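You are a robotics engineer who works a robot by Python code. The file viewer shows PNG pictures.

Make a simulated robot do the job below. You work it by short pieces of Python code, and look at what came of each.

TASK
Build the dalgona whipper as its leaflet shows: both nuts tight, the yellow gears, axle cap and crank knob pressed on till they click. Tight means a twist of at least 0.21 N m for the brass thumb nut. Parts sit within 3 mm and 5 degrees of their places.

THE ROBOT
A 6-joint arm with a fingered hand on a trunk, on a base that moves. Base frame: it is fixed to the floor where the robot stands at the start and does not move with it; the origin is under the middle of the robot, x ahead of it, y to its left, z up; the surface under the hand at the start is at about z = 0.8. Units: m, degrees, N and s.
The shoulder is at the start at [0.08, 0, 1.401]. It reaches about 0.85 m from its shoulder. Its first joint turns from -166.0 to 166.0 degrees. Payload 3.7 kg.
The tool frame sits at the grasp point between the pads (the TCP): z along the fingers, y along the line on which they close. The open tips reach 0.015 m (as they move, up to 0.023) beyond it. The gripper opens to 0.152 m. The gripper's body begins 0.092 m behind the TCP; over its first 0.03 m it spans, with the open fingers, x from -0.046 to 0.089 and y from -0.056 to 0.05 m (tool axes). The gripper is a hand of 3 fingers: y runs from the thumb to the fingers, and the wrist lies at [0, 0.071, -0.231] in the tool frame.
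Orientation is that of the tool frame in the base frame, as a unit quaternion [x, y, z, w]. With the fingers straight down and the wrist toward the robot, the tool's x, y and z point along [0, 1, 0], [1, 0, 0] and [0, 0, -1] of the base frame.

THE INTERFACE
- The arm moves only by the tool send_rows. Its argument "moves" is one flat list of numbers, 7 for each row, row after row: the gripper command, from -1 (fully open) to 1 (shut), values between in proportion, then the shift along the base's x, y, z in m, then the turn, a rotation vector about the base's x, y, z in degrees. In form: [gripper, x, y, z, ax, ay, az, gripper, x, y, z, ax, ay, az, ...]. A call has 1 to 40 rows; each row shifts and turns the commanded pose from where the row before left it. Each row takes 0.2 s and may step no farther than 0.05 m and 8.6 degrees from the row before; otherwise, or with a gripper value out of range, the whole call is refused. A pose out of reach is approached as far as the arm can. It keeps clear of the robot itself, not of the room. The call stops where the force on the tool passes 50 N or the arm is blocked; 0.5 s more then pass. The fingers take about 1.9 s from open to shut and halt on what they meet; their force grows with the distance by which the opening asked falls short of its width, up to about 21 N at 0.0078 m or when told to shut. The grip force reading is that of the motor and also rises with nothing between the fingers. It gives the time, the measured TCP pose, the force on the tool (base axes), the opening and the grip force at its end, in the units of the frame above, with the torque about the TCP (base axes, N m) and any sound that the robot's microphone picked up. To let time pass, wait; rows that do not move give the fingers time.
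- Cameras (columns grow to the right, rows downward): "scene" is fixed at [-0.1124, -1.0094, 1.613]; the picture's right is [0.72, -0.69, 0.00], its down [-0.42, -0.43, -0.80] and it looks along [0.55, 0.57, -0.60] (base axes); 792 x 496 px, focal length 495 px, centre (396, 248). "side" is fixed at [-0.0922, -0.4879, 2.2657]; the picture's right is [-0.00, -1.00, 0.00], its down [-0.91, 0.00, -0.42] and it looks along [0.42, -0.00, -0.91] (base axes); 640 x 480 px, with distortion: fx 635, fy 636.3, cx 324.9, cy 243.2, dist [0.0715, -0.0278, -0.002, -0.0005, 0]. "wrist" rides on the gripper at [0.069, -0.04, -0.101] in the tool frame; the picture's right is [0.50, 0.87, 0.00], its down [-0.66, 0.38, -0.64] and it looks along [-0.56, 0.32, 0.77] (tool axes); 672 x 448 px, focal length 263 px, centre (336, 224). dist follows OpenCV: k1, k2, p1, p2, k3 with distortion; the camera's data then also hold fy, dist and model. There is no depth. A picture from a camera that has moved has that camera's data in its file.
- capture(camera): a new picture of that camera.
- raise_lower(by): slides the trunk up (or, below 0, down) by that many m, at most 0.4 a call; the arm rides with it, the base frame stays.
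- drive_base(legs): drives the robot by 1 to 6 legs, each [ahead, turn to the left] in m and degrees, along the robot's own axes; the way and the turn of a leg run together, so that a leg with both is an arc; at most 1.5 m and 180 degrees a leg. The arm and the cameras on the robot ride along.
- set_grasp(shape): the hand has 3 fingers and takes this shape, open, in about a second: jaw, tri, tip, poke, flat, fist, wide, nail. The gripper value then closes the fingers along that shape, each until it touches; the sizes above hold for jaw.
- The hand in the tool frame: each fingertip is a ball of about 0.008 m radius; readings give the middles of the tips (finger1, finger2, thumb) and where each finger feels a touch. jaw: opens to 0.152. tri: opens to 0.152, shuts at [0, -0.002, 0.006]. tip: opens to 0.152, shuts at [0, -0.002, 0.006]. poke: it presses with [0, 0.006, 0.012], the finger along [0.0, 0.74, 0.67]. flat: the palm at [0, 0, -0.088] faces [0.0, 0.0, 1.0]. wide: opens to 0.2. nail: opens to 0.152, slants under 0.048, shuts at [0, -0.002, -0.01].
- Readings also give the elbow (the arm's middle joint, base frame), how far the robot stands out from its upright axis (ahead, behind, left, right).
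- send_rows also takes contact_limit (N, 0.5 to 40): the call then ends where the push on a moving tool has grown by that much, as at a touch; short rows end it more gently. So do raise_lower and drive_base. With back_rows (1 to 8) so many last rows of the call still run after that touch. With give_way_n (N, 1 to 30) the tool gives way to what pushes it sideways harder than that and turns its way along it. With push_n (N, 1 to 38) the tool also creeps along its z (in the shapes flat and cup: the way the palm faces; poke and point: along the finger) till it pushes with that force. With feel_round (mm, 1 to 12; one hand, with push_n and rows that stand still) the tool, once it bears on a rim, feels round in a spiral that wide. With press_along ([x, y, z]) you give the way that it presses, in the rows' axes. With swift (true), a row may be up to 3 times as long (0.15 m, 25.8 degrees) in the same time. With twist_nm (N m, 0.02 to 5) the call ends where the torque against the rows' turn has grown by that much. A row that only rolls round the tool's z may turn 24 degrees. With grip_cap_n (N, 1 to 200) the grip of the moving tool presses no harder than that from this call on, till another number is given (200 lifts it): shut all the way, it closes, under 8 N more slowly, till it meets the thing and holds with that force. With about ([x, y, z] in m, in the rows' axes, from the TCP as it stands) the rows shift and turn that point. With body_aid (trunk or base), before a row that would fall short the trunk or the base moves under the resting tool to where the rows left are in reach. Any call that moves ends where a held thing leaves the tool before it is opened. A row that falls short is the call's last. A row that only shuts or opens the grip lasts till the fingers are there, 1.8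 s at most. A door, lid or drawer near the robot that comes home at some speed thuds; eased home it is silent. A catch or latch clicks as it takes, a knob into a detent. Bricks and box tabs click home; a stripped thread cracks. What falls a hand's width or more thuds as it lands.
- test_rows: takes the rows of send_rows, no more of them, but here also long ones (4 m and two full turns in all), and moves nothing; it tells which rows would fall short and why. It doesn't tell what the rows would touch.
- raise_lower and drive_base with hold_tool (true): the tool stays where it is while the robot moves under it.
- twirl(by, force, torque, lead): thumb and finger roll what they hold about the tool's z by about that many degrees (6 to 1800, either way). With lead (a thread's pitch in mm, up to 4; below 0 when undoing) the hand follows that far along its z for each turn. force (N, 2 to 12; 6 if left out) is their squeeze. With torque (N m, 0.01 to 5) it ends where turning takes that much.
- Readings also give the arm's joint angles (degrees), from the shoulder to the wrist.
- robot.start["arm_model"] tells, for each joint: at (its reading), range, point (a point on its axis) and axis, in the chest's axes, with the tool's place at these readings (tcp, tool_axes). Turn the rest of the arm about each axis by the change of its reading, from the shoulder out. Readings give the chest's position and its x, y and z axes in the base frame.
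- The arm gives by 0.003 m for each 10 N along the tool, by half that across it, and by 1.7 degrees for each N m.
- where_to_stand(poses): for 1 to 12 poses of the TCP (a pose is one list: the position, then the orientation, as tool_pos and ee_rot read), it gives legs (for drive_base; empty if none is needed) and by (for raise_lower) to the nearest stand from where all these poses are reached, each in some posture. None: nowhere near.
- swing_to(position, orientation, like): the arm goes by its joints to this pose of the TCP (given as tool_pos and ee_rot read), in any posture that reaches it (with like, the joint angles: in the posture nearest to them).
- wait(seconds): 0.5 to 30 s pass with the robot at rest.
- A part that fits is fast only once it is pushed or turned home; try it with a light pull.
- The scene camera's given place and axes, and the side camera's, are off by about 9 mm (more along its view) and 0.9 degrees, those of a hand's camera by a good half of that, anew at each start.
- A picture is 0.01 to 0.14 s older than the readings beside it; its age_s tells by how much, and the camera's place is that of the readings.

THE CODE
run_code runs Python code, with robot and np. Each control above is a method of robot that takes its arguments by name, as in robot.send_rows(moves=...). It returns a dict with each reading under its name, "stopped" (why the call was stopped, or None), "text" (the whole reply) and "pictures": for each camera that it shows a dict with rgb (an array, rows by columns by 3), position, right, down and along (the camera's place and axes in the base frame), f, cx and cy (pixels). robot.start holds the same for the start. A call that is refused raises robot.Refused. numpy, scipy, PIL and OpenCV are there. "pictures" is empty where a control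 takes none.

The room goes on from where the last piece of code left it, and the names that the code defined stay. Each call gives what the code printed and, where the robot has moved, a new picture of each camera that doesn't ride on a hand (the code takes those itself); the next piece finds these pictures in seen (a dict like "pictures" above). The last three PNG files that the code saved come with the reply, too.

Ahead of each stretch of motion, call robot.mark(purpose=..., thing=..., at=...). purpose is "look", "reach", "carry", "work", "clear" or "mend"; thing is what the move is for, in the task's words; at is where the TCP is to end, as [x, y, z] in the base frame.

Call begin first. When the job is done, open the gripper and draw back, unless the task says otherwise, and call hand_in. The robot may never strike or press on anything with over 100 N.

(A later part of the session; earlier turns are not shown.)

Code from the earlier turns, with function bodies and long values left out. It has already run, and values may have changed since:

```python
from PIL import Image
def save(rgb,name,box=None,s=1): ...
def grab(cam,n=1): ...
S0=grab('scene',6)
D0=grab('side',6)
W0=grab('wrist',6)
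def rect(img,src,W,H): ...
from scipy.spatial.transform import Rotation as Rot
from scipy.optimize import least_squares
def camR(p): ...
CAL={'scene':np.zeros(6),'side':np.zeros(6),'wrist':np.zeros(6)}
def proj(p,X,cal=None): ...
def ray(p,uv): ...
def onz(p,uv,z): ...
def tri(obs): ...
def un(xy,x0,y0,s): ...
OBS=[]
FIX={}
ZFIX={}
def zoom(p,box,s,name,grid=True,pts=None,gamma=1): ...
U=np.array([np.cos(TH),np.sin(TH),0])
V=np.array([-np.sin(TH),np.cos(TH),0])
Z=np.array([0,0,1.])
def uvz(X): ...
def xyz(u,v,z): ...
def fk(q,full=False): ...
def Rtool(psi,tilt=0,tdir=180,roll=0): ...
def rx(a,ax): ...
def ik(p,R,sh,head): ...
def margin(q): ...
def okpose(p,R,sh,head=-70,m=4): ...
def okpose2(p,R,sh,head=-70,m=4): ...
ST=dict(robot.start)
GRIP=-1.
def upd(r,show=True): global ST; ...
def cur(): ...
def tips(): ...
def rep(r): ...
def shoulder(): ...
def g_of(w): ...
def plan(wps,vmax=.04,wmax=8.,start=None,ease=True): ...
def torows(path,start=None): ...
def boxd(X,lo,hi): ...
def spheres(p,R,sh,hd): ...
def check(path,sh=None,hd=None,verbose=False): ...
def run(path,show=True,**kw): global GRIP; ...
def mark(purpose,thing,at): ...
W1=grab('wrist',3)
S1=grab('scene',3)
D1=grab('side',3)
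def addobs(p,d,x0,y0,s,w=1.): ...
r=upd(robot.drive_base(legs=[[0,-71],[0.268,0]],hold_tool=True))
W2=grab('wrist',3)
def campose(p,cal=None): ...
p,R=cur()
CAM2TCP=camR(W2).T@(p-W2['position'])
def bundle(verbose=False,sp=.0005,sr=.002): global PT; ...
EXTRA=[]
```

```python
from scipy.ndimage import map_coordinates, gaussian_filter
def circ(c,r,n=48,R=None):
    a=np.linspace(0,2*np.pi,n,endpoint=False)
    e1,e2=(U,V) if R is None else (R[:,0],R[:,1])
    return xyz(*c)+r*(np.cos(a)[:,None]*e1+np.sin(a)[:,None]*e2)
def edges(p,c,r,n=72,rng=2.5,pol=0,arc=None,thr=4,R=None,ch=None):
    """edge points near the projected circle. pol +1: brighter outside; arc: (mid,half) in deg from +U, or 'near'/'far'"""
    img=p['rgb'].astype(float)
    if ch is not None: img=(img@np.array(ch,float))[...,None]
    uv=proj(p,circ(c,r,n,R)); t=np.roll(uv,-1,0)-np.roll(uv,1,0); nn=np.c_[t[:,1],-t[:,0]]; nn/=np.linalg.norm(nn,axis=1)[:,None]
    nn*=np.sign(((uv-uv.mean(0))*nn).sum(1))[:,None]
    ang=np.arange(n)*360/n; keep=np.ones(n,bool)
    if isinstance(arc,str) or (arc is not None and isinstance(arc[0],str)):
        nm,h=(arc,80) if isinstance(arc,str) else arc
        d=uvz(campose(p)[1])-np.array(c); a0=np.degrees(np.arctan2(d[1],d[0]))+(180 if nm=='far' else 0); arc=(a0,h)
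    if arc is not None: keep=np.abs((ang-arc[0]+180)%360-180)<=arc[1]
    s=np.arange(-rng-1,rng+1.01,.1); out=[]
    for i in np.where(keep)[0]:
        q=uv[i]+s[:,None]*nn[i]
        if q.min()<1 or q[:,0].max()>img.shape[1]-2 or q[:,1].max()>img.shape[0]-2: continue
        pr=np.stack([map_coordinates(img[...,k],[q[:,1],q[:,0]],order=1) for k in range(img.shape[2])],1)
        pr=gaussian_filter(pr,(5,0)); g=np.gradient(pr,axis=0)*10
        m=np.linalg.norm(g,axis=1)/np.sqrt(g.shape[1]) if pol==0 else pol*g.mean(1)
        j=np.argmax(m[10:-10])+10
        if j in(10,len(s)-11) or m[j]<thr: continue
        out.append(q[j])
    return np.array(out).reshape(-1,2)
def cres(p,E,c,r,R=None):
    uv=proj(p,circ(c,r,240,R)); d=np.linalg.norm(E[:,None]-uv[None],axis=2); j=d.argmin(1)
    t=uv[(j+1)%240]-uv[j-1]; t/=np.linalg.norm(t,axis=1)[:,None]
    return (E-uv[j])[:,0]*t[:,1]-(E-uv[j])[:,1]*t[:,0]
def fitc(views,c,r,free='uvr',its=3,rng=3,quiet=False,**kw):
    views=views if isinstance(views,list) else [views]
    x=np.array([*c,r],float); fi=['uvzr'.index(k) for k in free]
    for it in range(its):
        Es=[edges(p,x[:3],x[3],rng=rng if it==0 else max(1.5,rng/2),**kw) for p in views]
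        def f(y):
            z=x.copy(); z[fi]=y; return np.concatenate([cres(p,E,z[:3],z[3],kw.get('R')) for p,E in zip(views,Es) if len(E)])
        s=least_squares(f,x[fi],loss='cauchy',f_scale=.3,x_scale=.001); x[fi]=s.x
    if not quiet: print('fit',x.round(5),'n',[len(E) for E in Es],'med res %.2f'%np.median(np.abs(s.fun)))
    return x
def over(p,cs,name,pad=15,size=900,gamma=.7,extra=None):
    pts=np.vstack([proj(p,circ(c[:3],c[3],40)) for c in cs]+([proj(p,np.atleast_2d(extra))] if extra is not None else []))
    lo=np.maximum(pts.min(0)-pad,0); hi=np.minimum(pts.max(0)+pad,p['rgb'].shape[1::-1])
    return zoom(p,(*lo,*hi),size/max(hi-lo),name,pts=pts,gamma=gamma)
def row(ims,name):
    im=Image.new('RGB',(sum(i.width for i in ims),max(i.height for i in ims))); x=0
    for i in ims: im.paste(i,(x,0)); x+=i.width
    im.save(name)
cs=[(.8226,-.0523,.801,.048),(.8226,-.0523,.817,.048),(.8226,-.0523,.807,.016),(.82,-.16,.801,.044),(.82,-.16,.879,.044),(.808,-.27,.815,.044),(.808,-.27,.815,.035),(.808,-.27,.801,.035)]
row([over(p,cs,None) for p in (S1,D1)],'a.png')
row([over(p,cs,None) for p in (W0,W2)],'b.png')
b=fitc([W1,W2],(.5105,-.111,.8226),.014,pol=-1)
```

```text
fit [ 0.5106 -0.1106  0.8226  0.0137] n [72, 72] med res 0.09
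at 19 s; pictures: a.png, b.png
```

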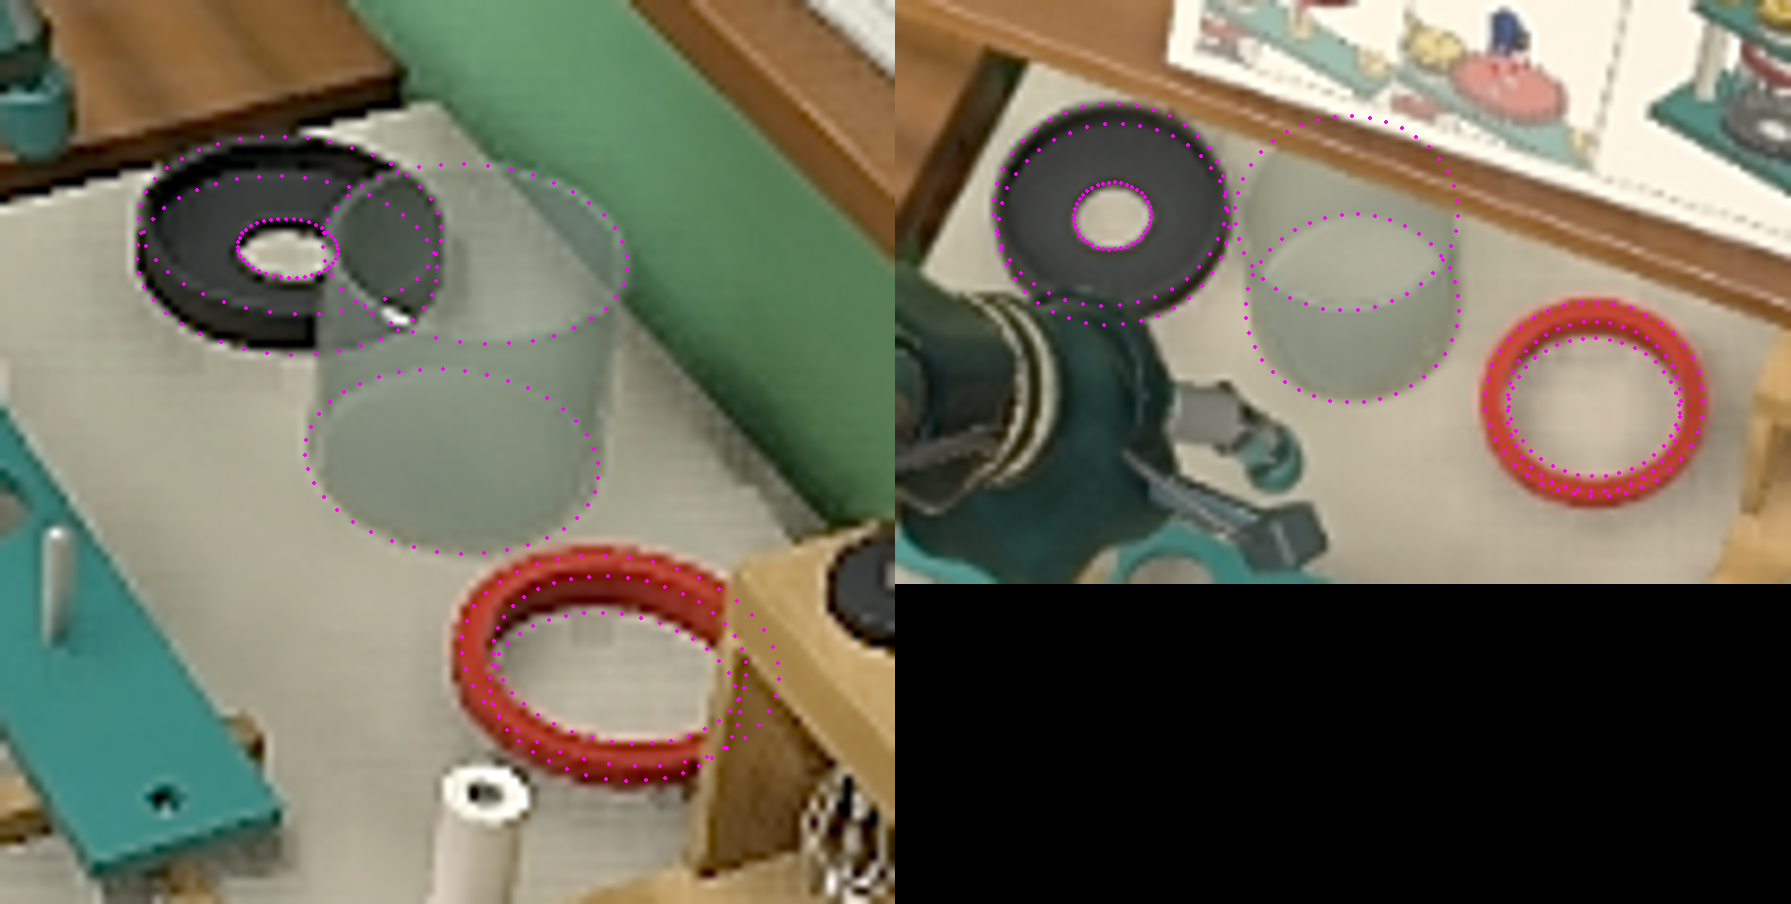

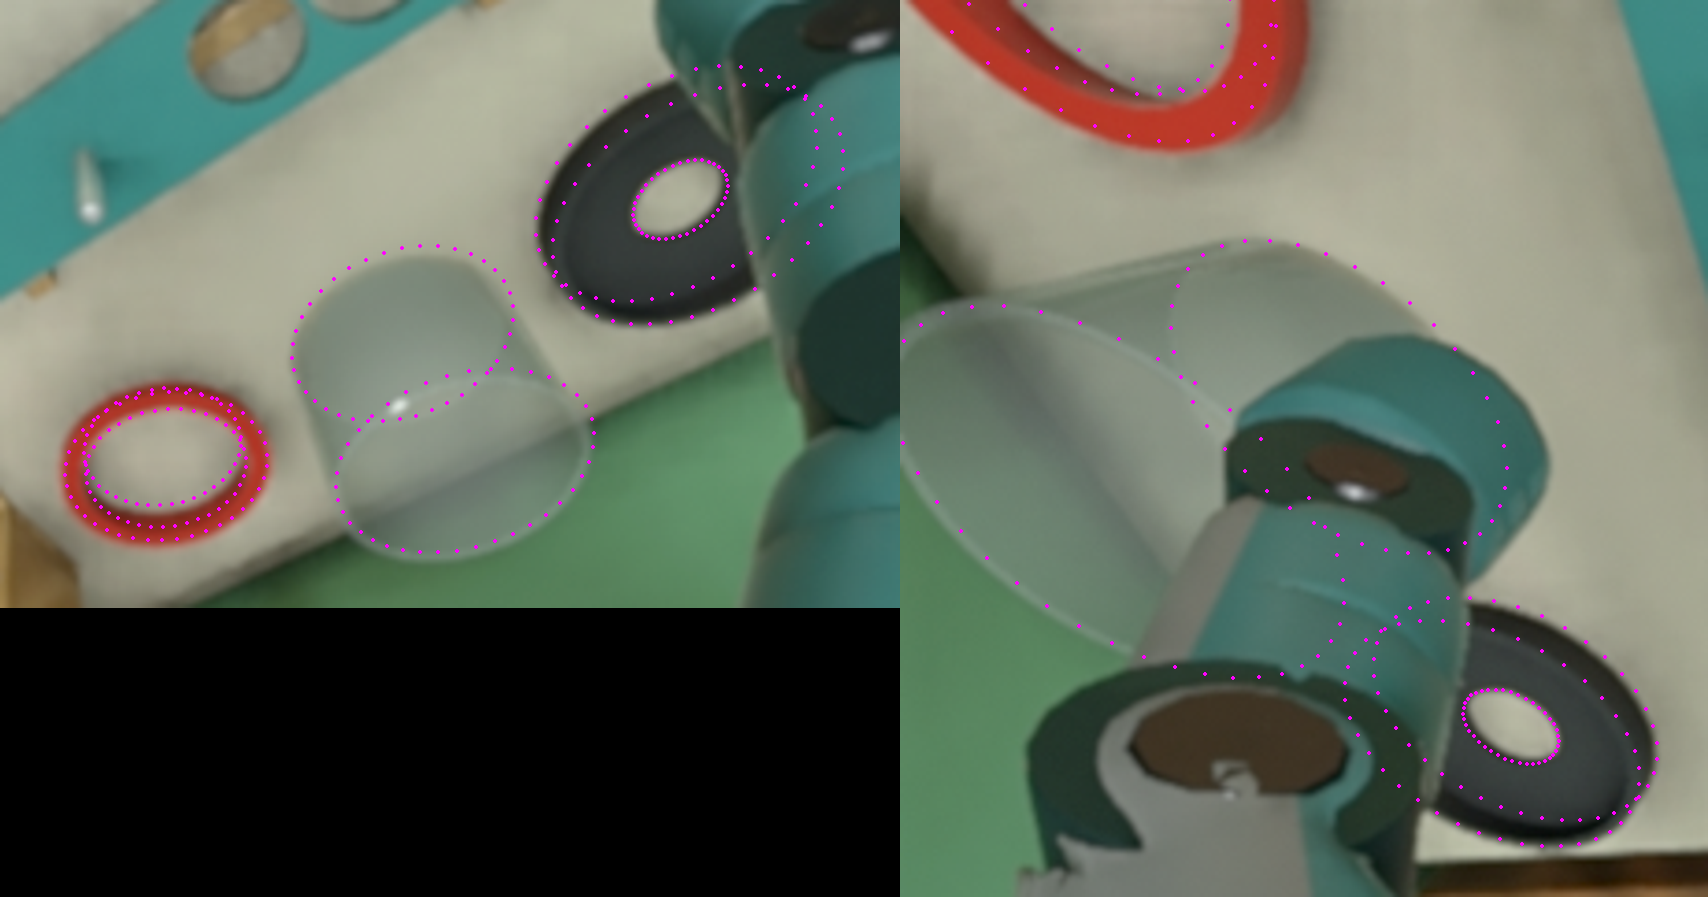

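```python
mark('reach','black cup seat',(.8226,-.0523,.84))
pa=plan([((.67,-.075,1.035),Rtool(162),g_of(.118))])
check(pa)
sh,hd=shoulder()
for dz in (-.06,-.12,-.18): check([(pa[-1][0]+dz*Z,pa[-1][1],0)],sh+dz*Z,hd)
p2=plan([((.75,-.06,.845),None),((.8226,-.0523,.84),None)],start=(pa[-1][0]-.18*Z,pa[-1][1]))
check(p2,sh-.18*Z,hd,True)
check([(xyz(.8226,-.0523,.814),Rtool(162),0)],sh-.18*Z,hd,True)
```

```text
rows 5 min shelf,table,obst,margin [-0.04   0.212  0.166  8.364] max dq [0. 4. 0. 6. 2. 3. 2.] end q [ -79.   32.    0.   97.  -28.  -98. -145.]
rows 1 min shelf,table,obst,margin [-0.023  0.188  0.134 16.664] max dq  end q [ -79.   32.    0.   97.  -28.  -98. -145.]
rows 1 min shelf,table,obst,margin [ 0.013  0.128  0.098 16.664] max dq  end q [ -79.   32.    0.   97.  -28.  -98. -145.]
rows 1 min shelf,table,obst,margin [ 0.049  0.068  0.056 16.664] max dq  end q [ -79.   32.    0.   97.  -28.  -98. -145.]
[ 0.689 -0.071  0.852] [ -78.   34.    0.   92.  -28.  -95. -144.] [ 0.034  0.077  0.056 19.586]
[ 0.727 -0.064  0.847] [ -77.   40.    0.   80.  -27.  -89. -142.] [ 0.012  0.08   0.057 25.895]
[ 0.765 -0.058  0.844] [ -76.   46.    0.   66.  -27.  -82. -140.] [ 0.01   0.077  0.069 32.406]
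[ 0.803 -0.054  0.841] [ -74.   55.    0.   47.  -27.  -72. -136.] [ 0.012  0.074  0.094 21.659]
[ 0.823 -0.052  0.84 ] [ -74.   62.    0.   31.  -28.  -64. -132.] [0.003 0.073 0.122 5.932]
rows 5 min shelf,table,obst,margin [0.003 0.073 0.056 5.932] max dq [ 1.  9.  0. 19.  1. 10.  4.] end q [ -74.   62.    0.   31.  -28.  -64. -132.]
unreach [ 0.8226 -0.0523  0.814 ]
Traceback (most recent call last):
  File "code20", line 9, in <module>
    check([(xyz(.8226,-.0523,.814),Rtool(162),0)],sh-.18*Z,hd,True)
    ~~~~~^^^^^^^^^^^^^^^^^^^^^^^^^^^^^^^^^^^^^^^^^^^^^^^^^^^^^^^^^^
  File "code12", line 69, in check
    print('rows',len(path),'min shelf,table,obst,margin',np.min(res,0).round(3),'max dq',np.abs(np.diff(qs,axis=0)).max(0).round(0) if len(qs)>1 else '', 'end q',qs[-1].round(0))
                                                         ~~~~~~^^^^^^^
ValueError: zero-size array to reduction operation minimum which has no identity
at 19 s; pictures: none, as the robot has not moved
```

```python
sh,hd=shoulder()
for tgt,psi in [((.60,-.08,1.06),168),((.59,-.085,1.07),170)]:
    pa=plan([(tgt,Rtool(psi),g_of(.118))])
    check(pa)
    for dz in (-.06,-.12,-.18,-.21): check([(pa[-1][0]+dz*Z,pa[-1][1],0)],sh+dz*Z,hd)
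    p2=plan([((.72,-.063,.845),None),((.8226,-.0523,.838),Rtool(165))],start=(pa[-1][0]-.21*Z,pa[-1][1]))
    check(p2,sh-.21*Z,hd,True)
check([(xyz(.8226,-.0523,.814),Rtool(165),0)],sh-.21*Z,hd,True)
```

```text
rows 4 min shelf,table,obst,margin [0.031 0.212 0.166 6.09 ] max dq [2. 4. 0. 1. 3. 0. 5.] end q [ -83.   25.    0.  117.  -29. -109. -153.]
rows 1 min shelf,table,obst,margin [0.03  0.169 0.139 6.09 ] max dq  end q [ -83.   25.    0.  117.  -29. -109. -153.]
rows 1 min shelf,table,obst,margin [0.054 0.11  0.096 6.09 ] max dq  end q [ -83.   25.    0.  117.  -29. -109. -153.]
rows 1 min shelf,table,obst,margin [0.09  0.053 0.059 6.09 ] max dq  end q [ -83.   25.    0.  117.  -29. -109. -153.]
rows 1 min shelf,table,obst,margin [0.109 0.026 0.049 6.09 ] max dq  end q [ -83.   25.    0.  117.  -29. -109. -153.]
[ 0.618 -0.077  0.849] [ -82.   27.    0.  112.  -28. -107. -152.] [0.095 0.027 0.053 8.307]
[ 0.656 -0.072  0.848] [ -80.   32.    0.  104.  -26. -102. -151.] [ 0.067  0.038  0.044 13.047]
[ 0.693 -0.066  0.846] [ -78.   36.    0.   94.  -25.  -97. -150.] [ 0.036  0.055  0.046 18.271]
[ 0.73  -0.062  0.844] [ -77.   42.    0.   83.  -24.  -91. -149.] [ 0.014  0.077  0.048 23.244]
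[ 0.767 -0.058  0.842] [ -75.   48.    0.   69.  -24.  -84. -146.] [ 0.011  0.075  0.058 25.976]
[ 0.804 -0.054  0.839] [ -74.   55.    0.   52.  -24.  -76. -142.] [ 0.014  0.072  0.078 27.127]
[ 0.823 -0.052  0.838] [ -74.   61.    0.   40.  -25.  -69. -139.] [ 0.015  0.071  0.098 14.716]
rows 7 min shelf,table,obst,margin [0.011 0.027 0.044 8.307] max dq [ 2.  8.  0. 17.  2.  9.  4.] end q [ -74.   61.    0.   40.  -25.  -69. -139.]
rows 5 min shelf,table,obst,margin [0.043 0.212 0.166 3.675] max dq [1. 3. 0. 1. 3. 1. 5.] end q [ -83.   25.    0.  120.  -28. -111. -155.]
rows 1 min shelf,table,obst,margin [0.04  0.168 0.139 3.675] max dq  end q [ -83.   25.    0.  120.  -28. -111. -155.]
rows 1 min shelf,table,obst,margin [0.056 0.11  0.099 3.675] max dq  end q [ -83.   25.    0.  120.  -28. -111. -155.]
rows 1 min shelf,table,obst,margin [0.091 0.053 0.058 3.675] max dq  end q [ -83.   25.    0.  120.  -28. -111. -155.]
rows 1 min shelf,table,obst,margin [0.11  0.026 0.045 3.675] max dq  end q [ -83.   25.    0.  120.  -28. -111. -155.]
[ 0.609 -0.081  0.857] [ -82.   27.    0.  116.  -27. -109. -155.] [0.097 0.026 0.059 6.335]
[ 0.648 -0.074  0.852] [ -80.   31.    0.  106.  -25. -103. -154.] [ 0.07   0.035  0.049 11.802]
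[ 0.686 -0.068  0.848] [ -78.   35.    0.   96.  -24.  -97. -152.] [ 0.04   0.051  0.048 17.575]
[ 0.725 -0.062  0.845] [ -76.   41.    0.   85.  -23.  -91. -151.] [ 0.016  0.073  0.048 21.268]
[ 0.764 -0.058  0.842] [ -75.   47.    0.   71.  -23.  -84. -147.] [ 0.012  0.075  0.058 24.725]
[ 0.803 -0.054  0.839] [ -74.   55.    0.   53.  -24.  -76. -143.] [ 0.014  0.072  0.077 27.741]
[ 0.823 -0.052  0.838] [ -74.   61.    0.   40.  -25.  -69. -139.] [ 0.015  0.071  0.098 14.716]
rows 7 min shelf,table,obst,margin [0.012 0.026 0.048 6.335] max dq [ 2.  8.  0. 18.  2.  9.  5.] end q [ -74.   61.    0.   40.  -25.  -69. -139.]
[ 0.823 -0.052  0.814] [ -74.   61.    0.   35.  -26.  -65. -137.] [0.033 0.047 0.095 9.705]
rows 1 min shelf,table,obst,margin [0.033 0.047 0.095 9.705] max dq  end q [ -74.   61.    0.   35.  -26.  -65. -137.]
at 19 s; pictures: none, as the robot has not moved
```

```python
mark('reach','black cup seat',(.8226,-.0523,.814))
run(plan([((.60,-.08,1.06),Rtool(168),g_of(.118))]))
W3=grab('wrist',2)
r=upd(robot.raise_lower(by=-.205))
W4=grab('wrist',2)
def showpts(p,name,box=(0,0,672,448),s=2.5,gamma=1):
    R,t=campose(p); return zoom(p,box,s,name,pts=proj(p,np.array([v for k,v in PT.items() if (v-t)@R[:,2]>.03])),gamma=gamma)
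showpts(W3,'a.png',(130,0,530,300),4); showpts(W4,'b.png')
```

```text
t 20.0 stop None | uvz [ 0.5994 -0.0786  1.0593] psi 168.1 zaxis [-0.003 -0.003 -1.   ] F [ 0.4 -0.4 -0.4] T [ 0.022 -0.002  0.01 ] w 0.1204 gf 8.2 q [-83.4, 25.2, 0.0, 116.4, -28.9, -108.6, -152.4] ch 1.399
    fingertips: [[0.0586, 0.0338, 0.0062], [-0.0587, 0.034, 0.0067], [-0.0003, -0.0701, 0.0063]]
    joints allow a turn about the tool's z of: [20.0, -20.0]
t 23.0 stop None | uvz [ 0.599  -0.0797  0.8533] psi 168.1 zaxis [-0.001 -0.002 -1.   ] F [0.9 0.  0. ] T [0.015 0.016 0.01 ] w 0.1179 gf 0.0 q [-83.3, 25.1, 0.0, 116.4, -28.8, -108.5, -152.3] ch 1.195
    fingertips: [[0.0575, 0.033, 0.0059], [-0.0571, 0.0328, 0.0059], [-0.0002, -0.0677, 0.0055]]
at 23 s; pictures: scene, side, a.png, b.png
```

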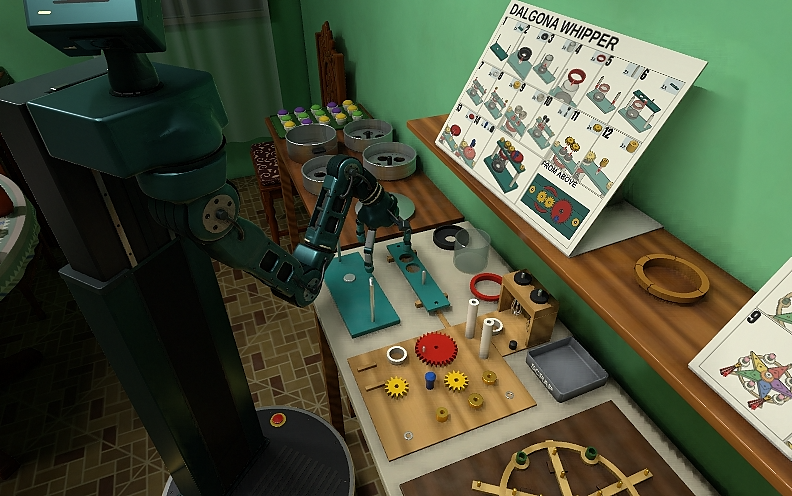

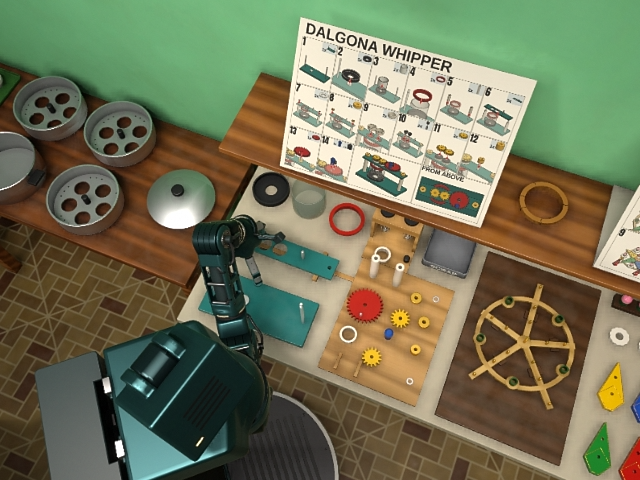

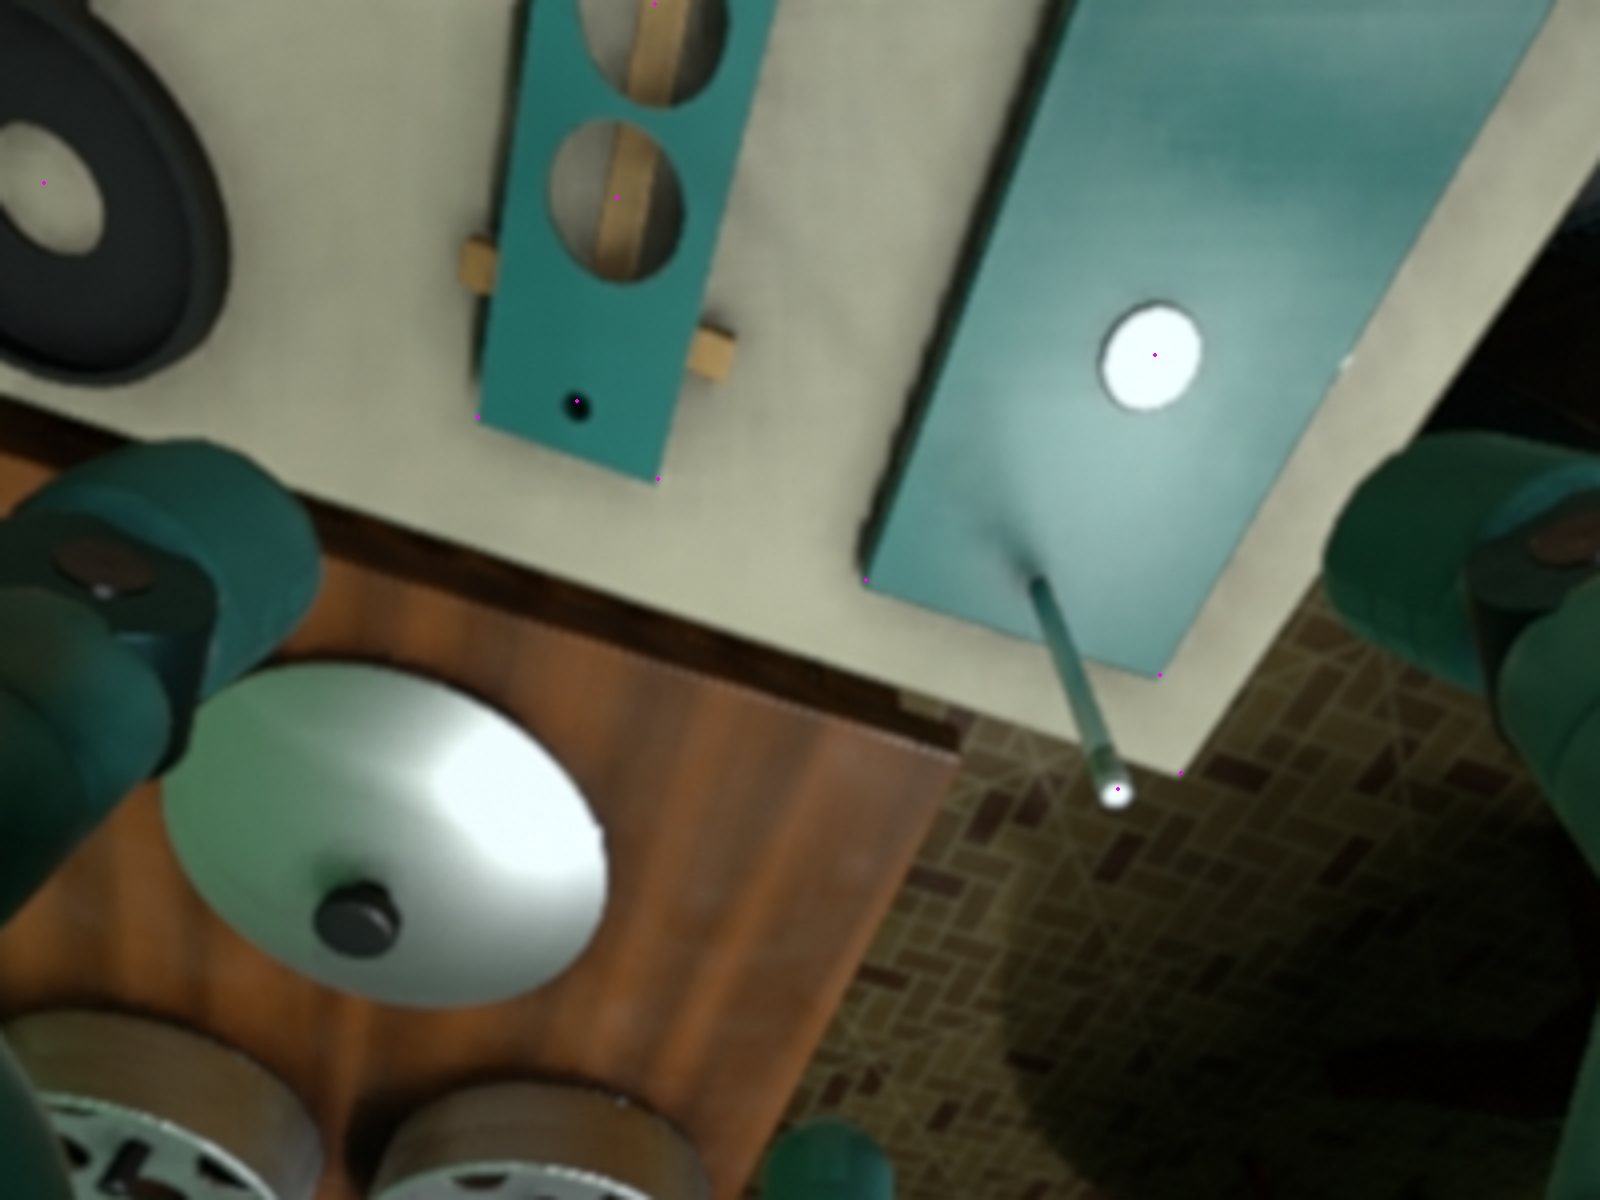

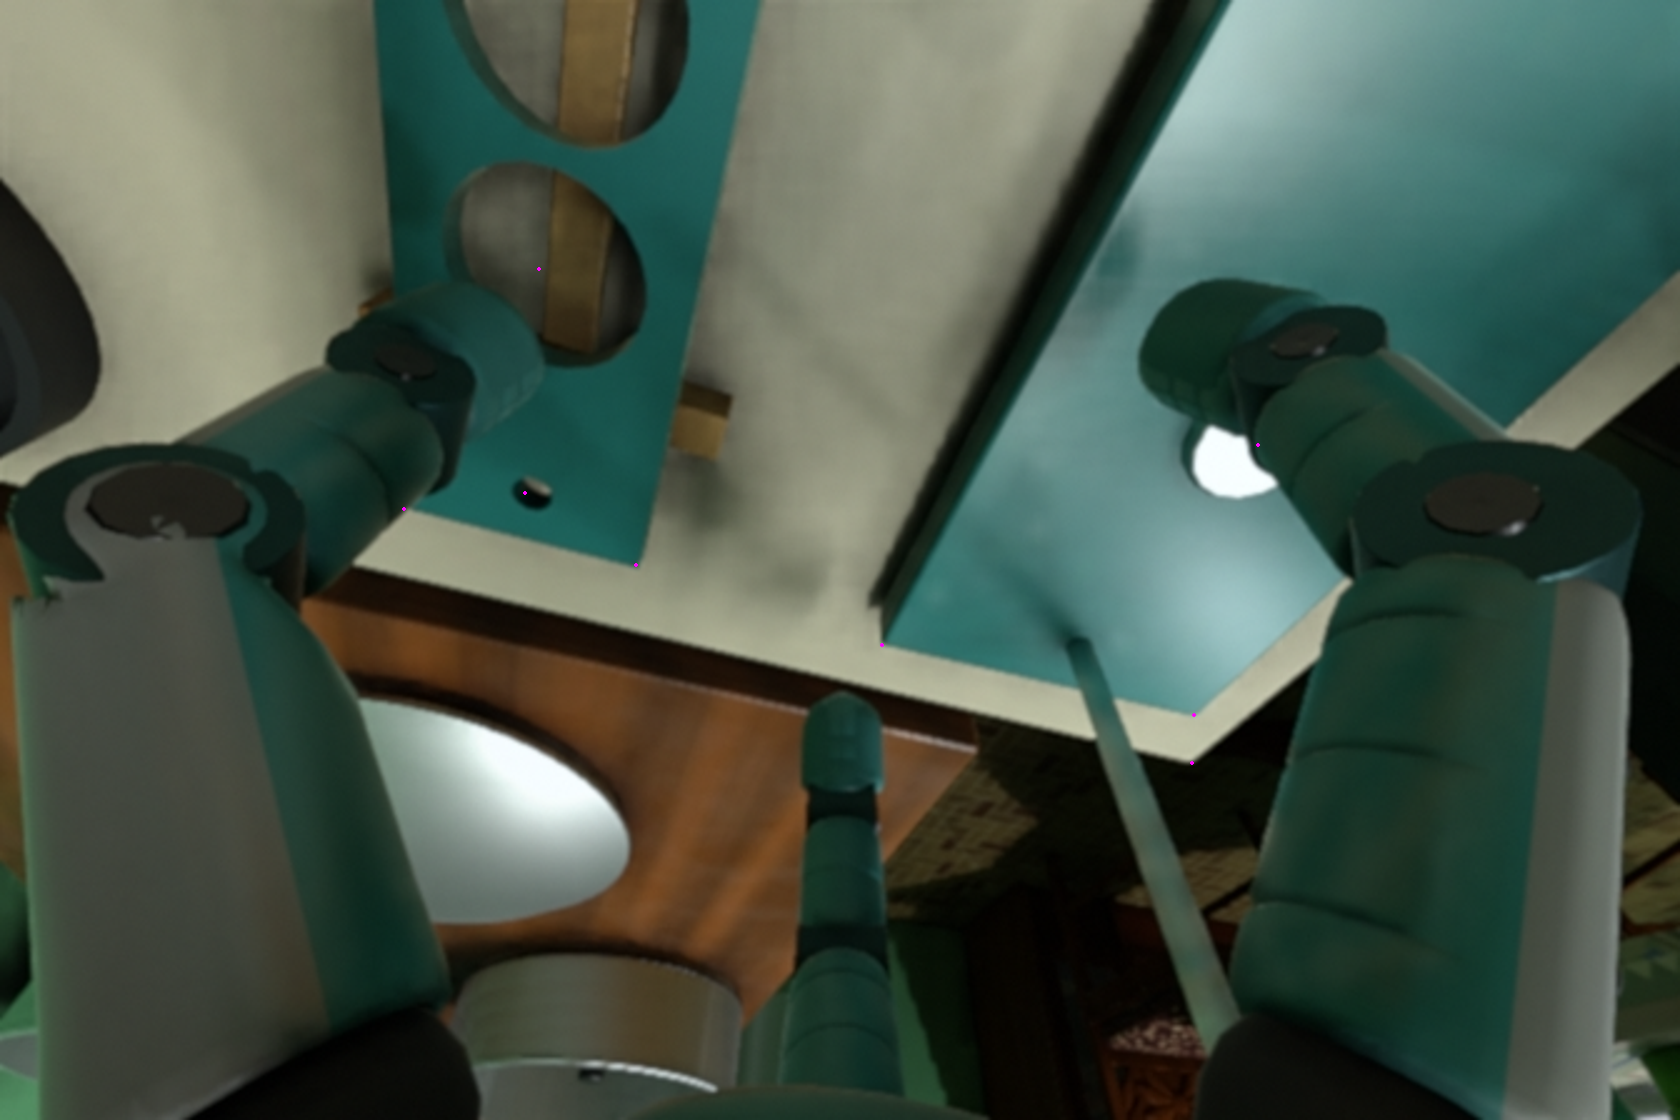

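```python
addobs(W3,{'br_H1':(616,203),'br_hL':(577,407),'br_fl':(478,422),'br_nl':(656,486),'b_fl':(863,586),'b_nl':(1157,680),'boss':(1152,358),'postL':(1116,795),'tablecorner':(1178,777),'coaster':(48,190)},130,0,4,.7)
addobs(W4,{'br_hL':(532,493),'br_nl':(639,566),'b_fl':(884,644),'b_nl':(1194,715),'tablecorner':(1193,763)},0,0,2.5,.7)
bundle()
for k in('boss','coaster','postL','postR','tablecorner','br_hL','b_nl'): print(k,uvz(PT[k]))
c=tri([(S0,un((1243,737),200,0,6)),(D0,un((775,165),90,120,6))]); print('shelf corner',uvz(c))
t,dd=ray(S0,un((1247,772),200,0,6)); print(uvz(t+dd*(c@U-t@U)/(dd@U)))
ee=np.array([xyz(u,v,z) for v in np.arange(-.9,0,.03) for u,z in[(.70,1.152),(.70,1.132)]])
row([zoom(S0,(400,110,600,300),4.5,None,pts=proj(S0,ee)),zoom(D0,(210,120,410,240),4.5,None,pts=proj(D0,ee))],'a.png')
```

```text
wrist [ 0.5433  0.8751  1.4607  3.2994 -7.3613 -0.1608] sd [0.6771 2.0188 2.3501 2.0161 2.7835 3.1893] old [ 1.7677 -1.2173  0.4915 -0.3586  0.0673 -0.0617]
  view 0 [-0.1 -0.  -0.  -0.9  0.5  0.6]
  view 1 [ 0.1 -0.   0.2 -0.5 -0.3 -0.7]
  view 2 [-0.2  0.5 -0.3  1.   0.4 -0.4]
  view 3 [-0.3 -0.3  0.1 -1.1  0.7  0.2]
  view 4 [ 0.5 -0.1  0.1 -0.2 -0.7 -0.2]
boss [ 0.5097 -0.1106  0.8207]
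coaster [ 0.8225 -0.0513  0.8029]
postL [ 0.51   -0.0355  0.9408]
postR [ 0.5095 -0.2656  0.9409]
tablecorner [0.4158 0.0256 0.7998]
br_hL [ 0.6679 -0.0461  0.8215]
b_nl [ 0.4534 -0.0162  0.8146]
shelf corner [ 0.7077 -0.0117  1.1439]
[ 0.7077 -0.0139  1.1301]
at 23 s; pictures: a.png
```

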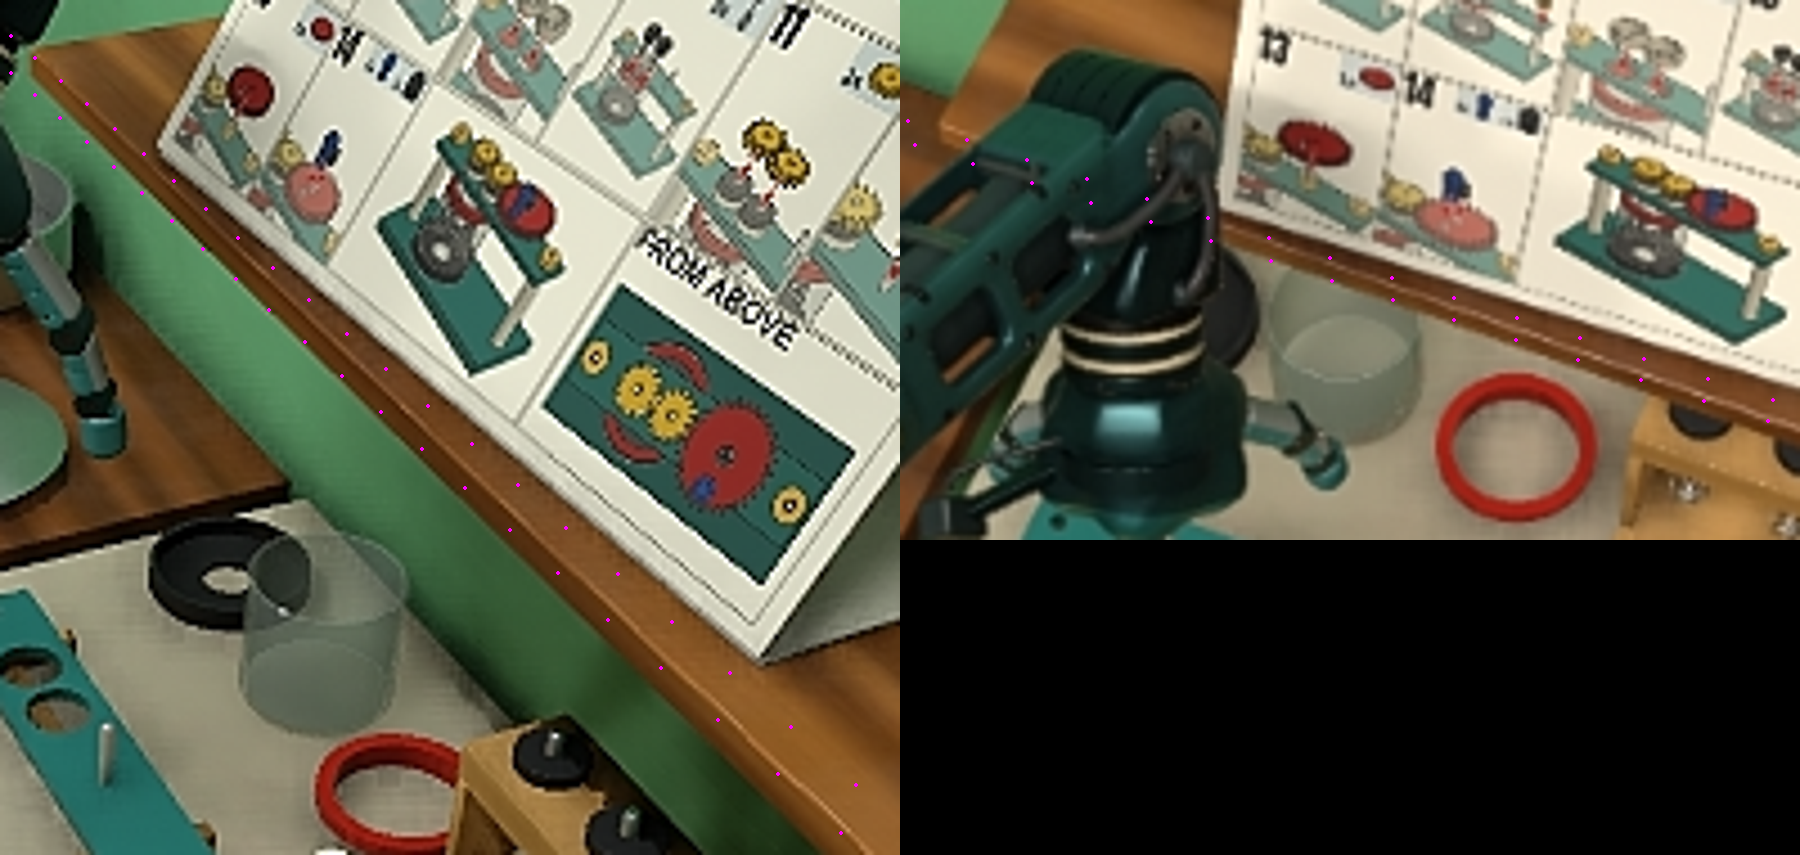

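```python
SHELF=(np.array([.695,-2,1.126]),np.array([1,0.,1.16]))
pa=plan([((.72,-.063,.843),None),((.8225,-.0513,.837),Rtool(165))],vmax=.035)
check(pa)
run(pa)
W5=grab('wrist',2)
c=fitc(W5,(.8225,-.0513,.815),.048,pol=1,arc=('far',70))
c=fitc(W5,(.8225,-.0513,.80),.048,pol=1,arc=('near',50))
over(W5,[(.8225,-.0513,.80,.048),(.8225,-.0513,.815,.048),(.8225,-.0513,.805,.016)],'a.png',size=1400,pad=60,gamma=.5)
```

```text
rows 8 min shelf,table,obst,margin [0.018 0.032 0.046 8.563] max dq [ 2.  7.  0. 16.  2.  8.  4.] end q [ -74.   61.    0.   37.  -26.  -68. -138.]
t 25.1 stop None | uvz [ 0.8225 -0.0515  0.8376] psi 164.8 zaxis [-0.006 -0.003 -1.   ] F [ 0.8  0.7 -0.7] T [ 0.006  0.013 -0.01 ] w 0.1179 gf 0.1 q [-73.8, 61.6, 0.0, 36.9, -26.0, -67.8, -137.7] ch 1.195
    fingertips: [[0.0575, 0.033, 0.0059], [-0.0571, 0.0328, 0.0059], [-0.0002, -0.0677, 0.0055]]
    joints allow a turn about the tool's z of: [10.0, -20.0]
fit [ 0.822  -0.0506  0.815   0.0497] n [22] med res 0.08
fit [ 0.822  -0.0504  0.8     0.0495] n [19] med res 0.09
at 25 s; pictures: scene, side, a.png
```

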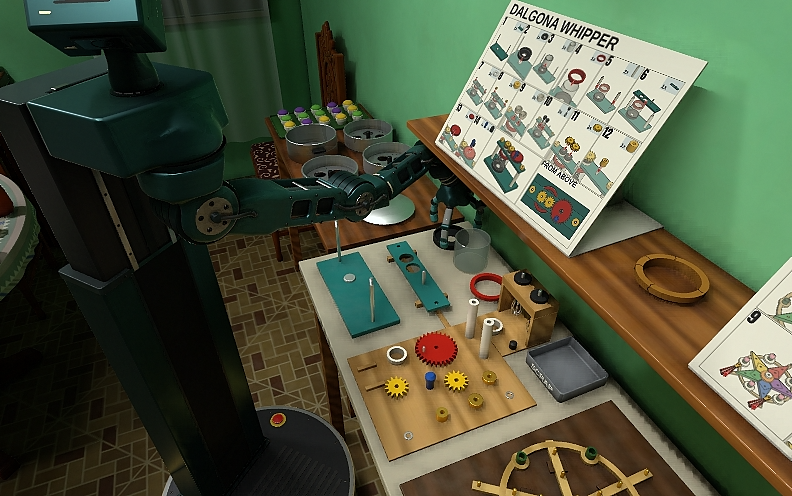

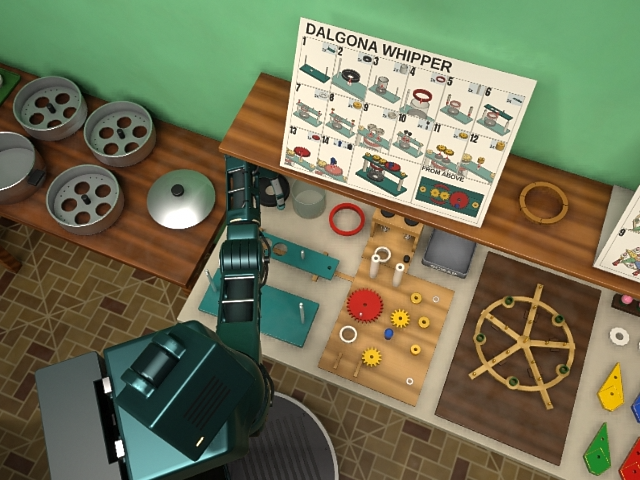

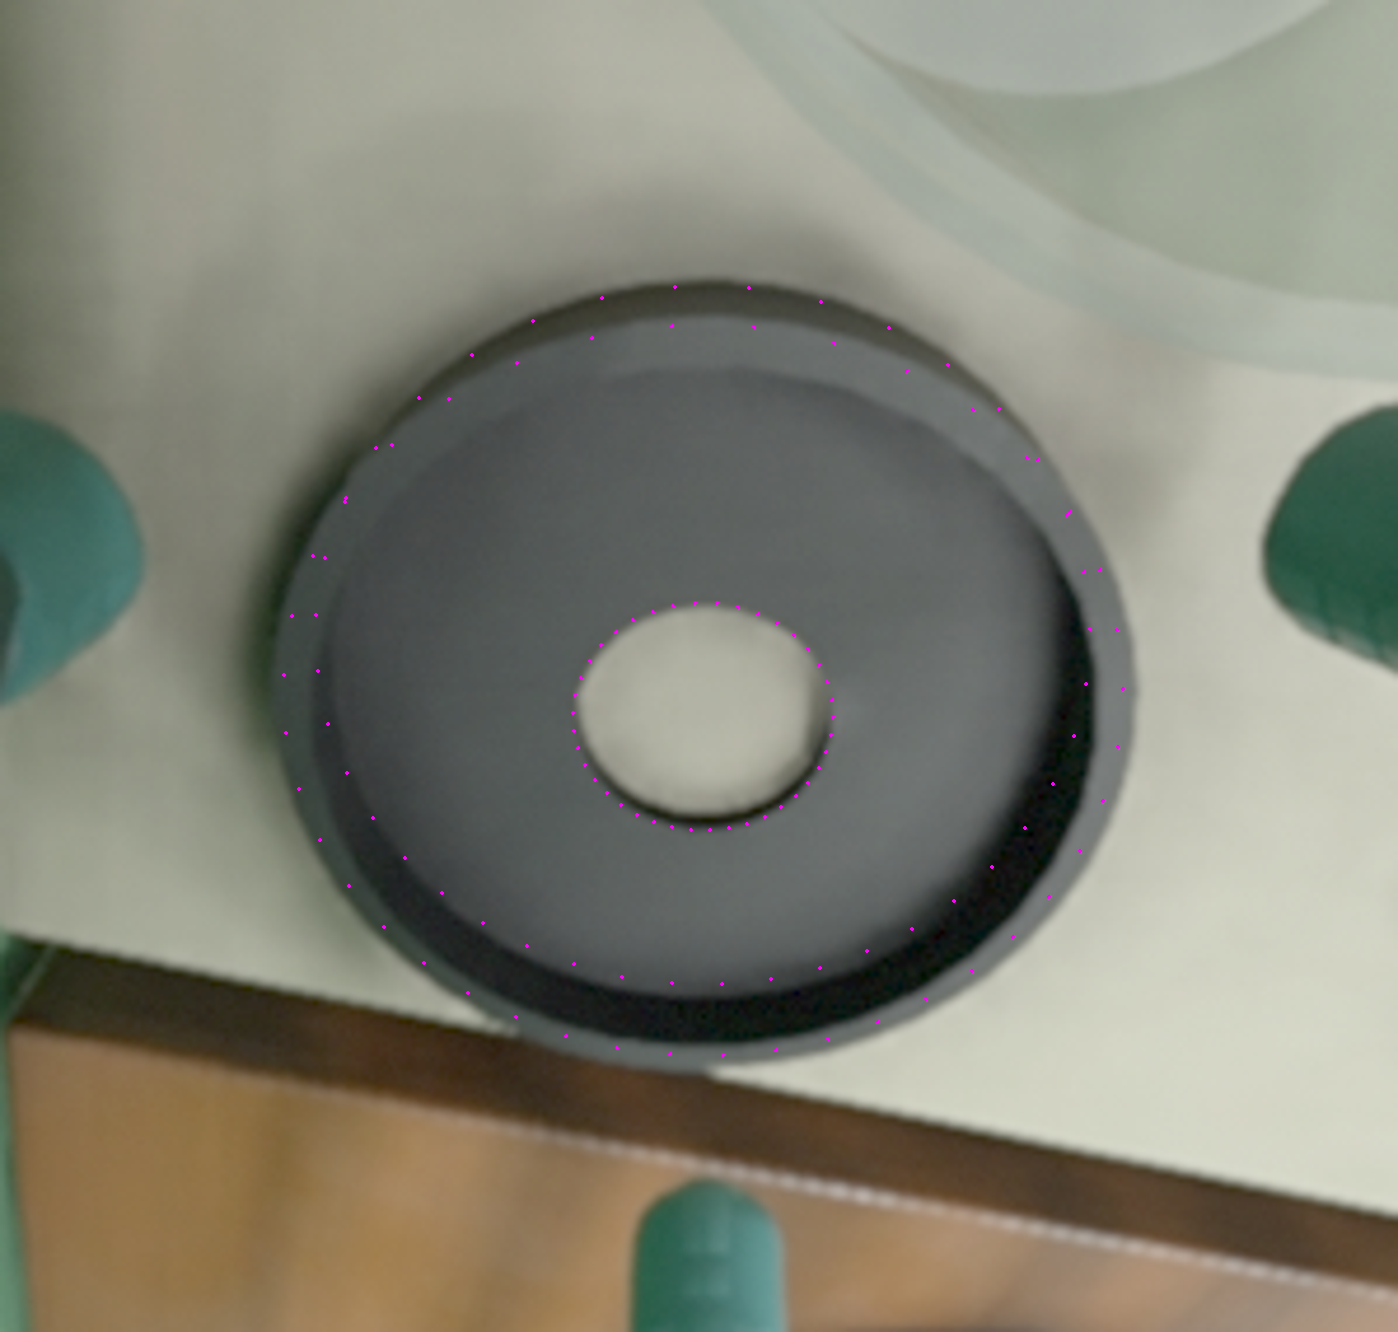

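```python
def send(rows,show=True,**kw):
    global GRIP
    flat=[]
    for r_ in rows:
        g,d=r_[0],r_[1]; w=r_[2] if len(r_)>2 else (0,0,0)
        flat+=[float(GRIP if g is None else g),*map(float,xyz(*d)),*map(float,xyz(*w))]
    r=robot.send_rows(moves=flat,**kw); GRIP=flat[-7]; upd(r,show); return r
def here(): return uvz(cur()[0])
def centre():
    t=np.array(ST['fingertips']); A=2*(t[1:,:2]-t[0,:2]); b=(t[1:,:2]**2).sum(1)-(t[0,:2]**2).sum(); c=np.linalg.solve(A,b)
    return np.array([c[0],c[1],t[:,2].mean()]),np.linalg.norm(t[0,:2]-c)
pa=plan([((.821,-.0503,.822),Rtool(165))],vmax=.02)+plan([((.821,-.0503,.809),None)],vmax=.003,start=(xyz(.821,-.0503,.822),Rtool(165)),ease=False)
r=run(pa,contact_limit=3)
print(uvz(tips()))
```

```text
t 27.2 stop stopped in row 6: the force on the tool changed by as much as was asked; the commanded pose now lies on the row's line, as far along as the tool got | uvz [ 0.8195 -0.0497  0.8154] psi 164.8 zaxis [ 0.001  0.001 -1.   ] F [0.5 0.8 0.9] T [-0.023  0.034 -0.01 ] w 0.1179 gf 0.1 q [-73.9, 60.5, 0.0, 34.3, -26.6, -64.2, -135.7] ch 1.195
    fingertips: [[0.0575, 0.0339, 0.0057], [-0.0571, 0.0328, 0.0059], [-0.0002, -0.0677, 0.0055]]
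    touch: [[0.0616, 0.0353, 0.0151], -, -]
    joints allow a turn about the tool's z of: [10.0, -20.0]
    stopped in row 6: the force on the tool changed by as much as was asked; the commanded pose now lies on the row's line, as far along as the tool got
[[ 0.7717 -0.0963  0.8096]
 [ 0.8029  0.014   0.8096]
 [ 0.8849 -0.0673  0.81  ]]
at 27 s; pictures: scene, side
```

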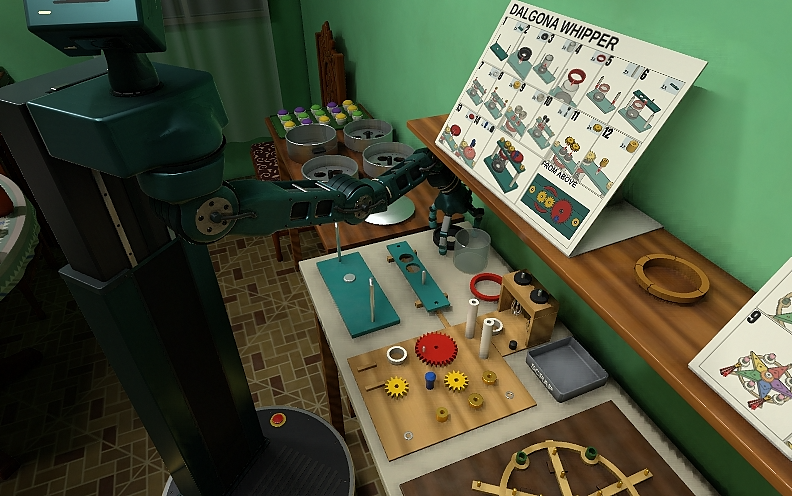

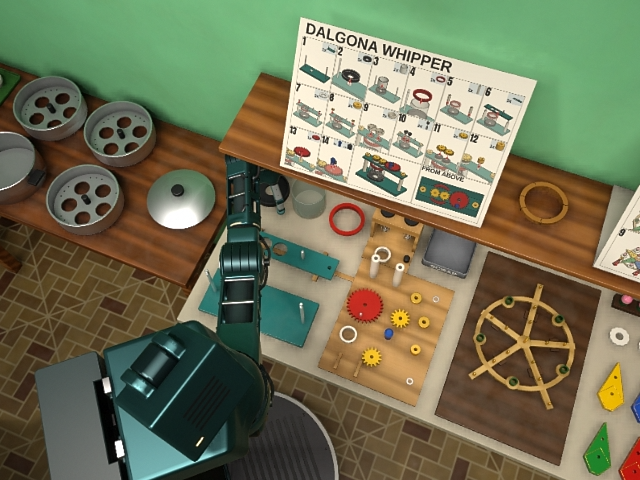

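```python
ZFIX['tablecorner']=(.8003,.0005)
r=send([(None,(.001,-.0004,.001)),(1,(0,0,0))],grip_cap_n=12)
print(centre())
W6=grab('wrist',2)
h=here()
c=fitc(W6,(.822,-.0505,.815),.0495,pol=1,arc=('far',80))
c2=fitc(W6,(.822,-.0505,.805),.016,pol=-1,arc=('near',80))
over(W6,[c,c2],'a.png',size=1200,pad=60,gamma=.5)
```

```text
t 29.1 stop None | uvz [ 0.8217 -0.0507  0.8167] psi 164.8 zaxis [ 0.003  0.003 -1.   ] F [0.1 0.9 0.7] T [0.008 0.035 0.01 ] w 0.0912 gf 11.8 q [-73.8, 60.7, 0.0, 34.1, -26.6, -64.1, -135.7] ch 1.195
    fingertips: [[0.0469, 0.0269, 0.0063], [-0.0467, 0.0267, 0.0061], [0.0, -0.0539, 0.0058]]
    touch: [[0.0414, 0.0256, 0.0069], [-0.042, 0.0248, 0.0063], [-0.0001, -0.0481, 0.0058]]
    joints allow a turn about the tool's z of: [10.0, -20.0]
(array([0.0002, 0.    , 0.0061]), np.float64(0.053920418531350434))
fit [ 0.8224 -0.0496  0.815   0.0495] n [24] med res 0.08
fit [ 0.8227 -0.0503  0.805   0.0157] n [29] med res 0.02
at 29 s; pictures: scene, side, a.png
```

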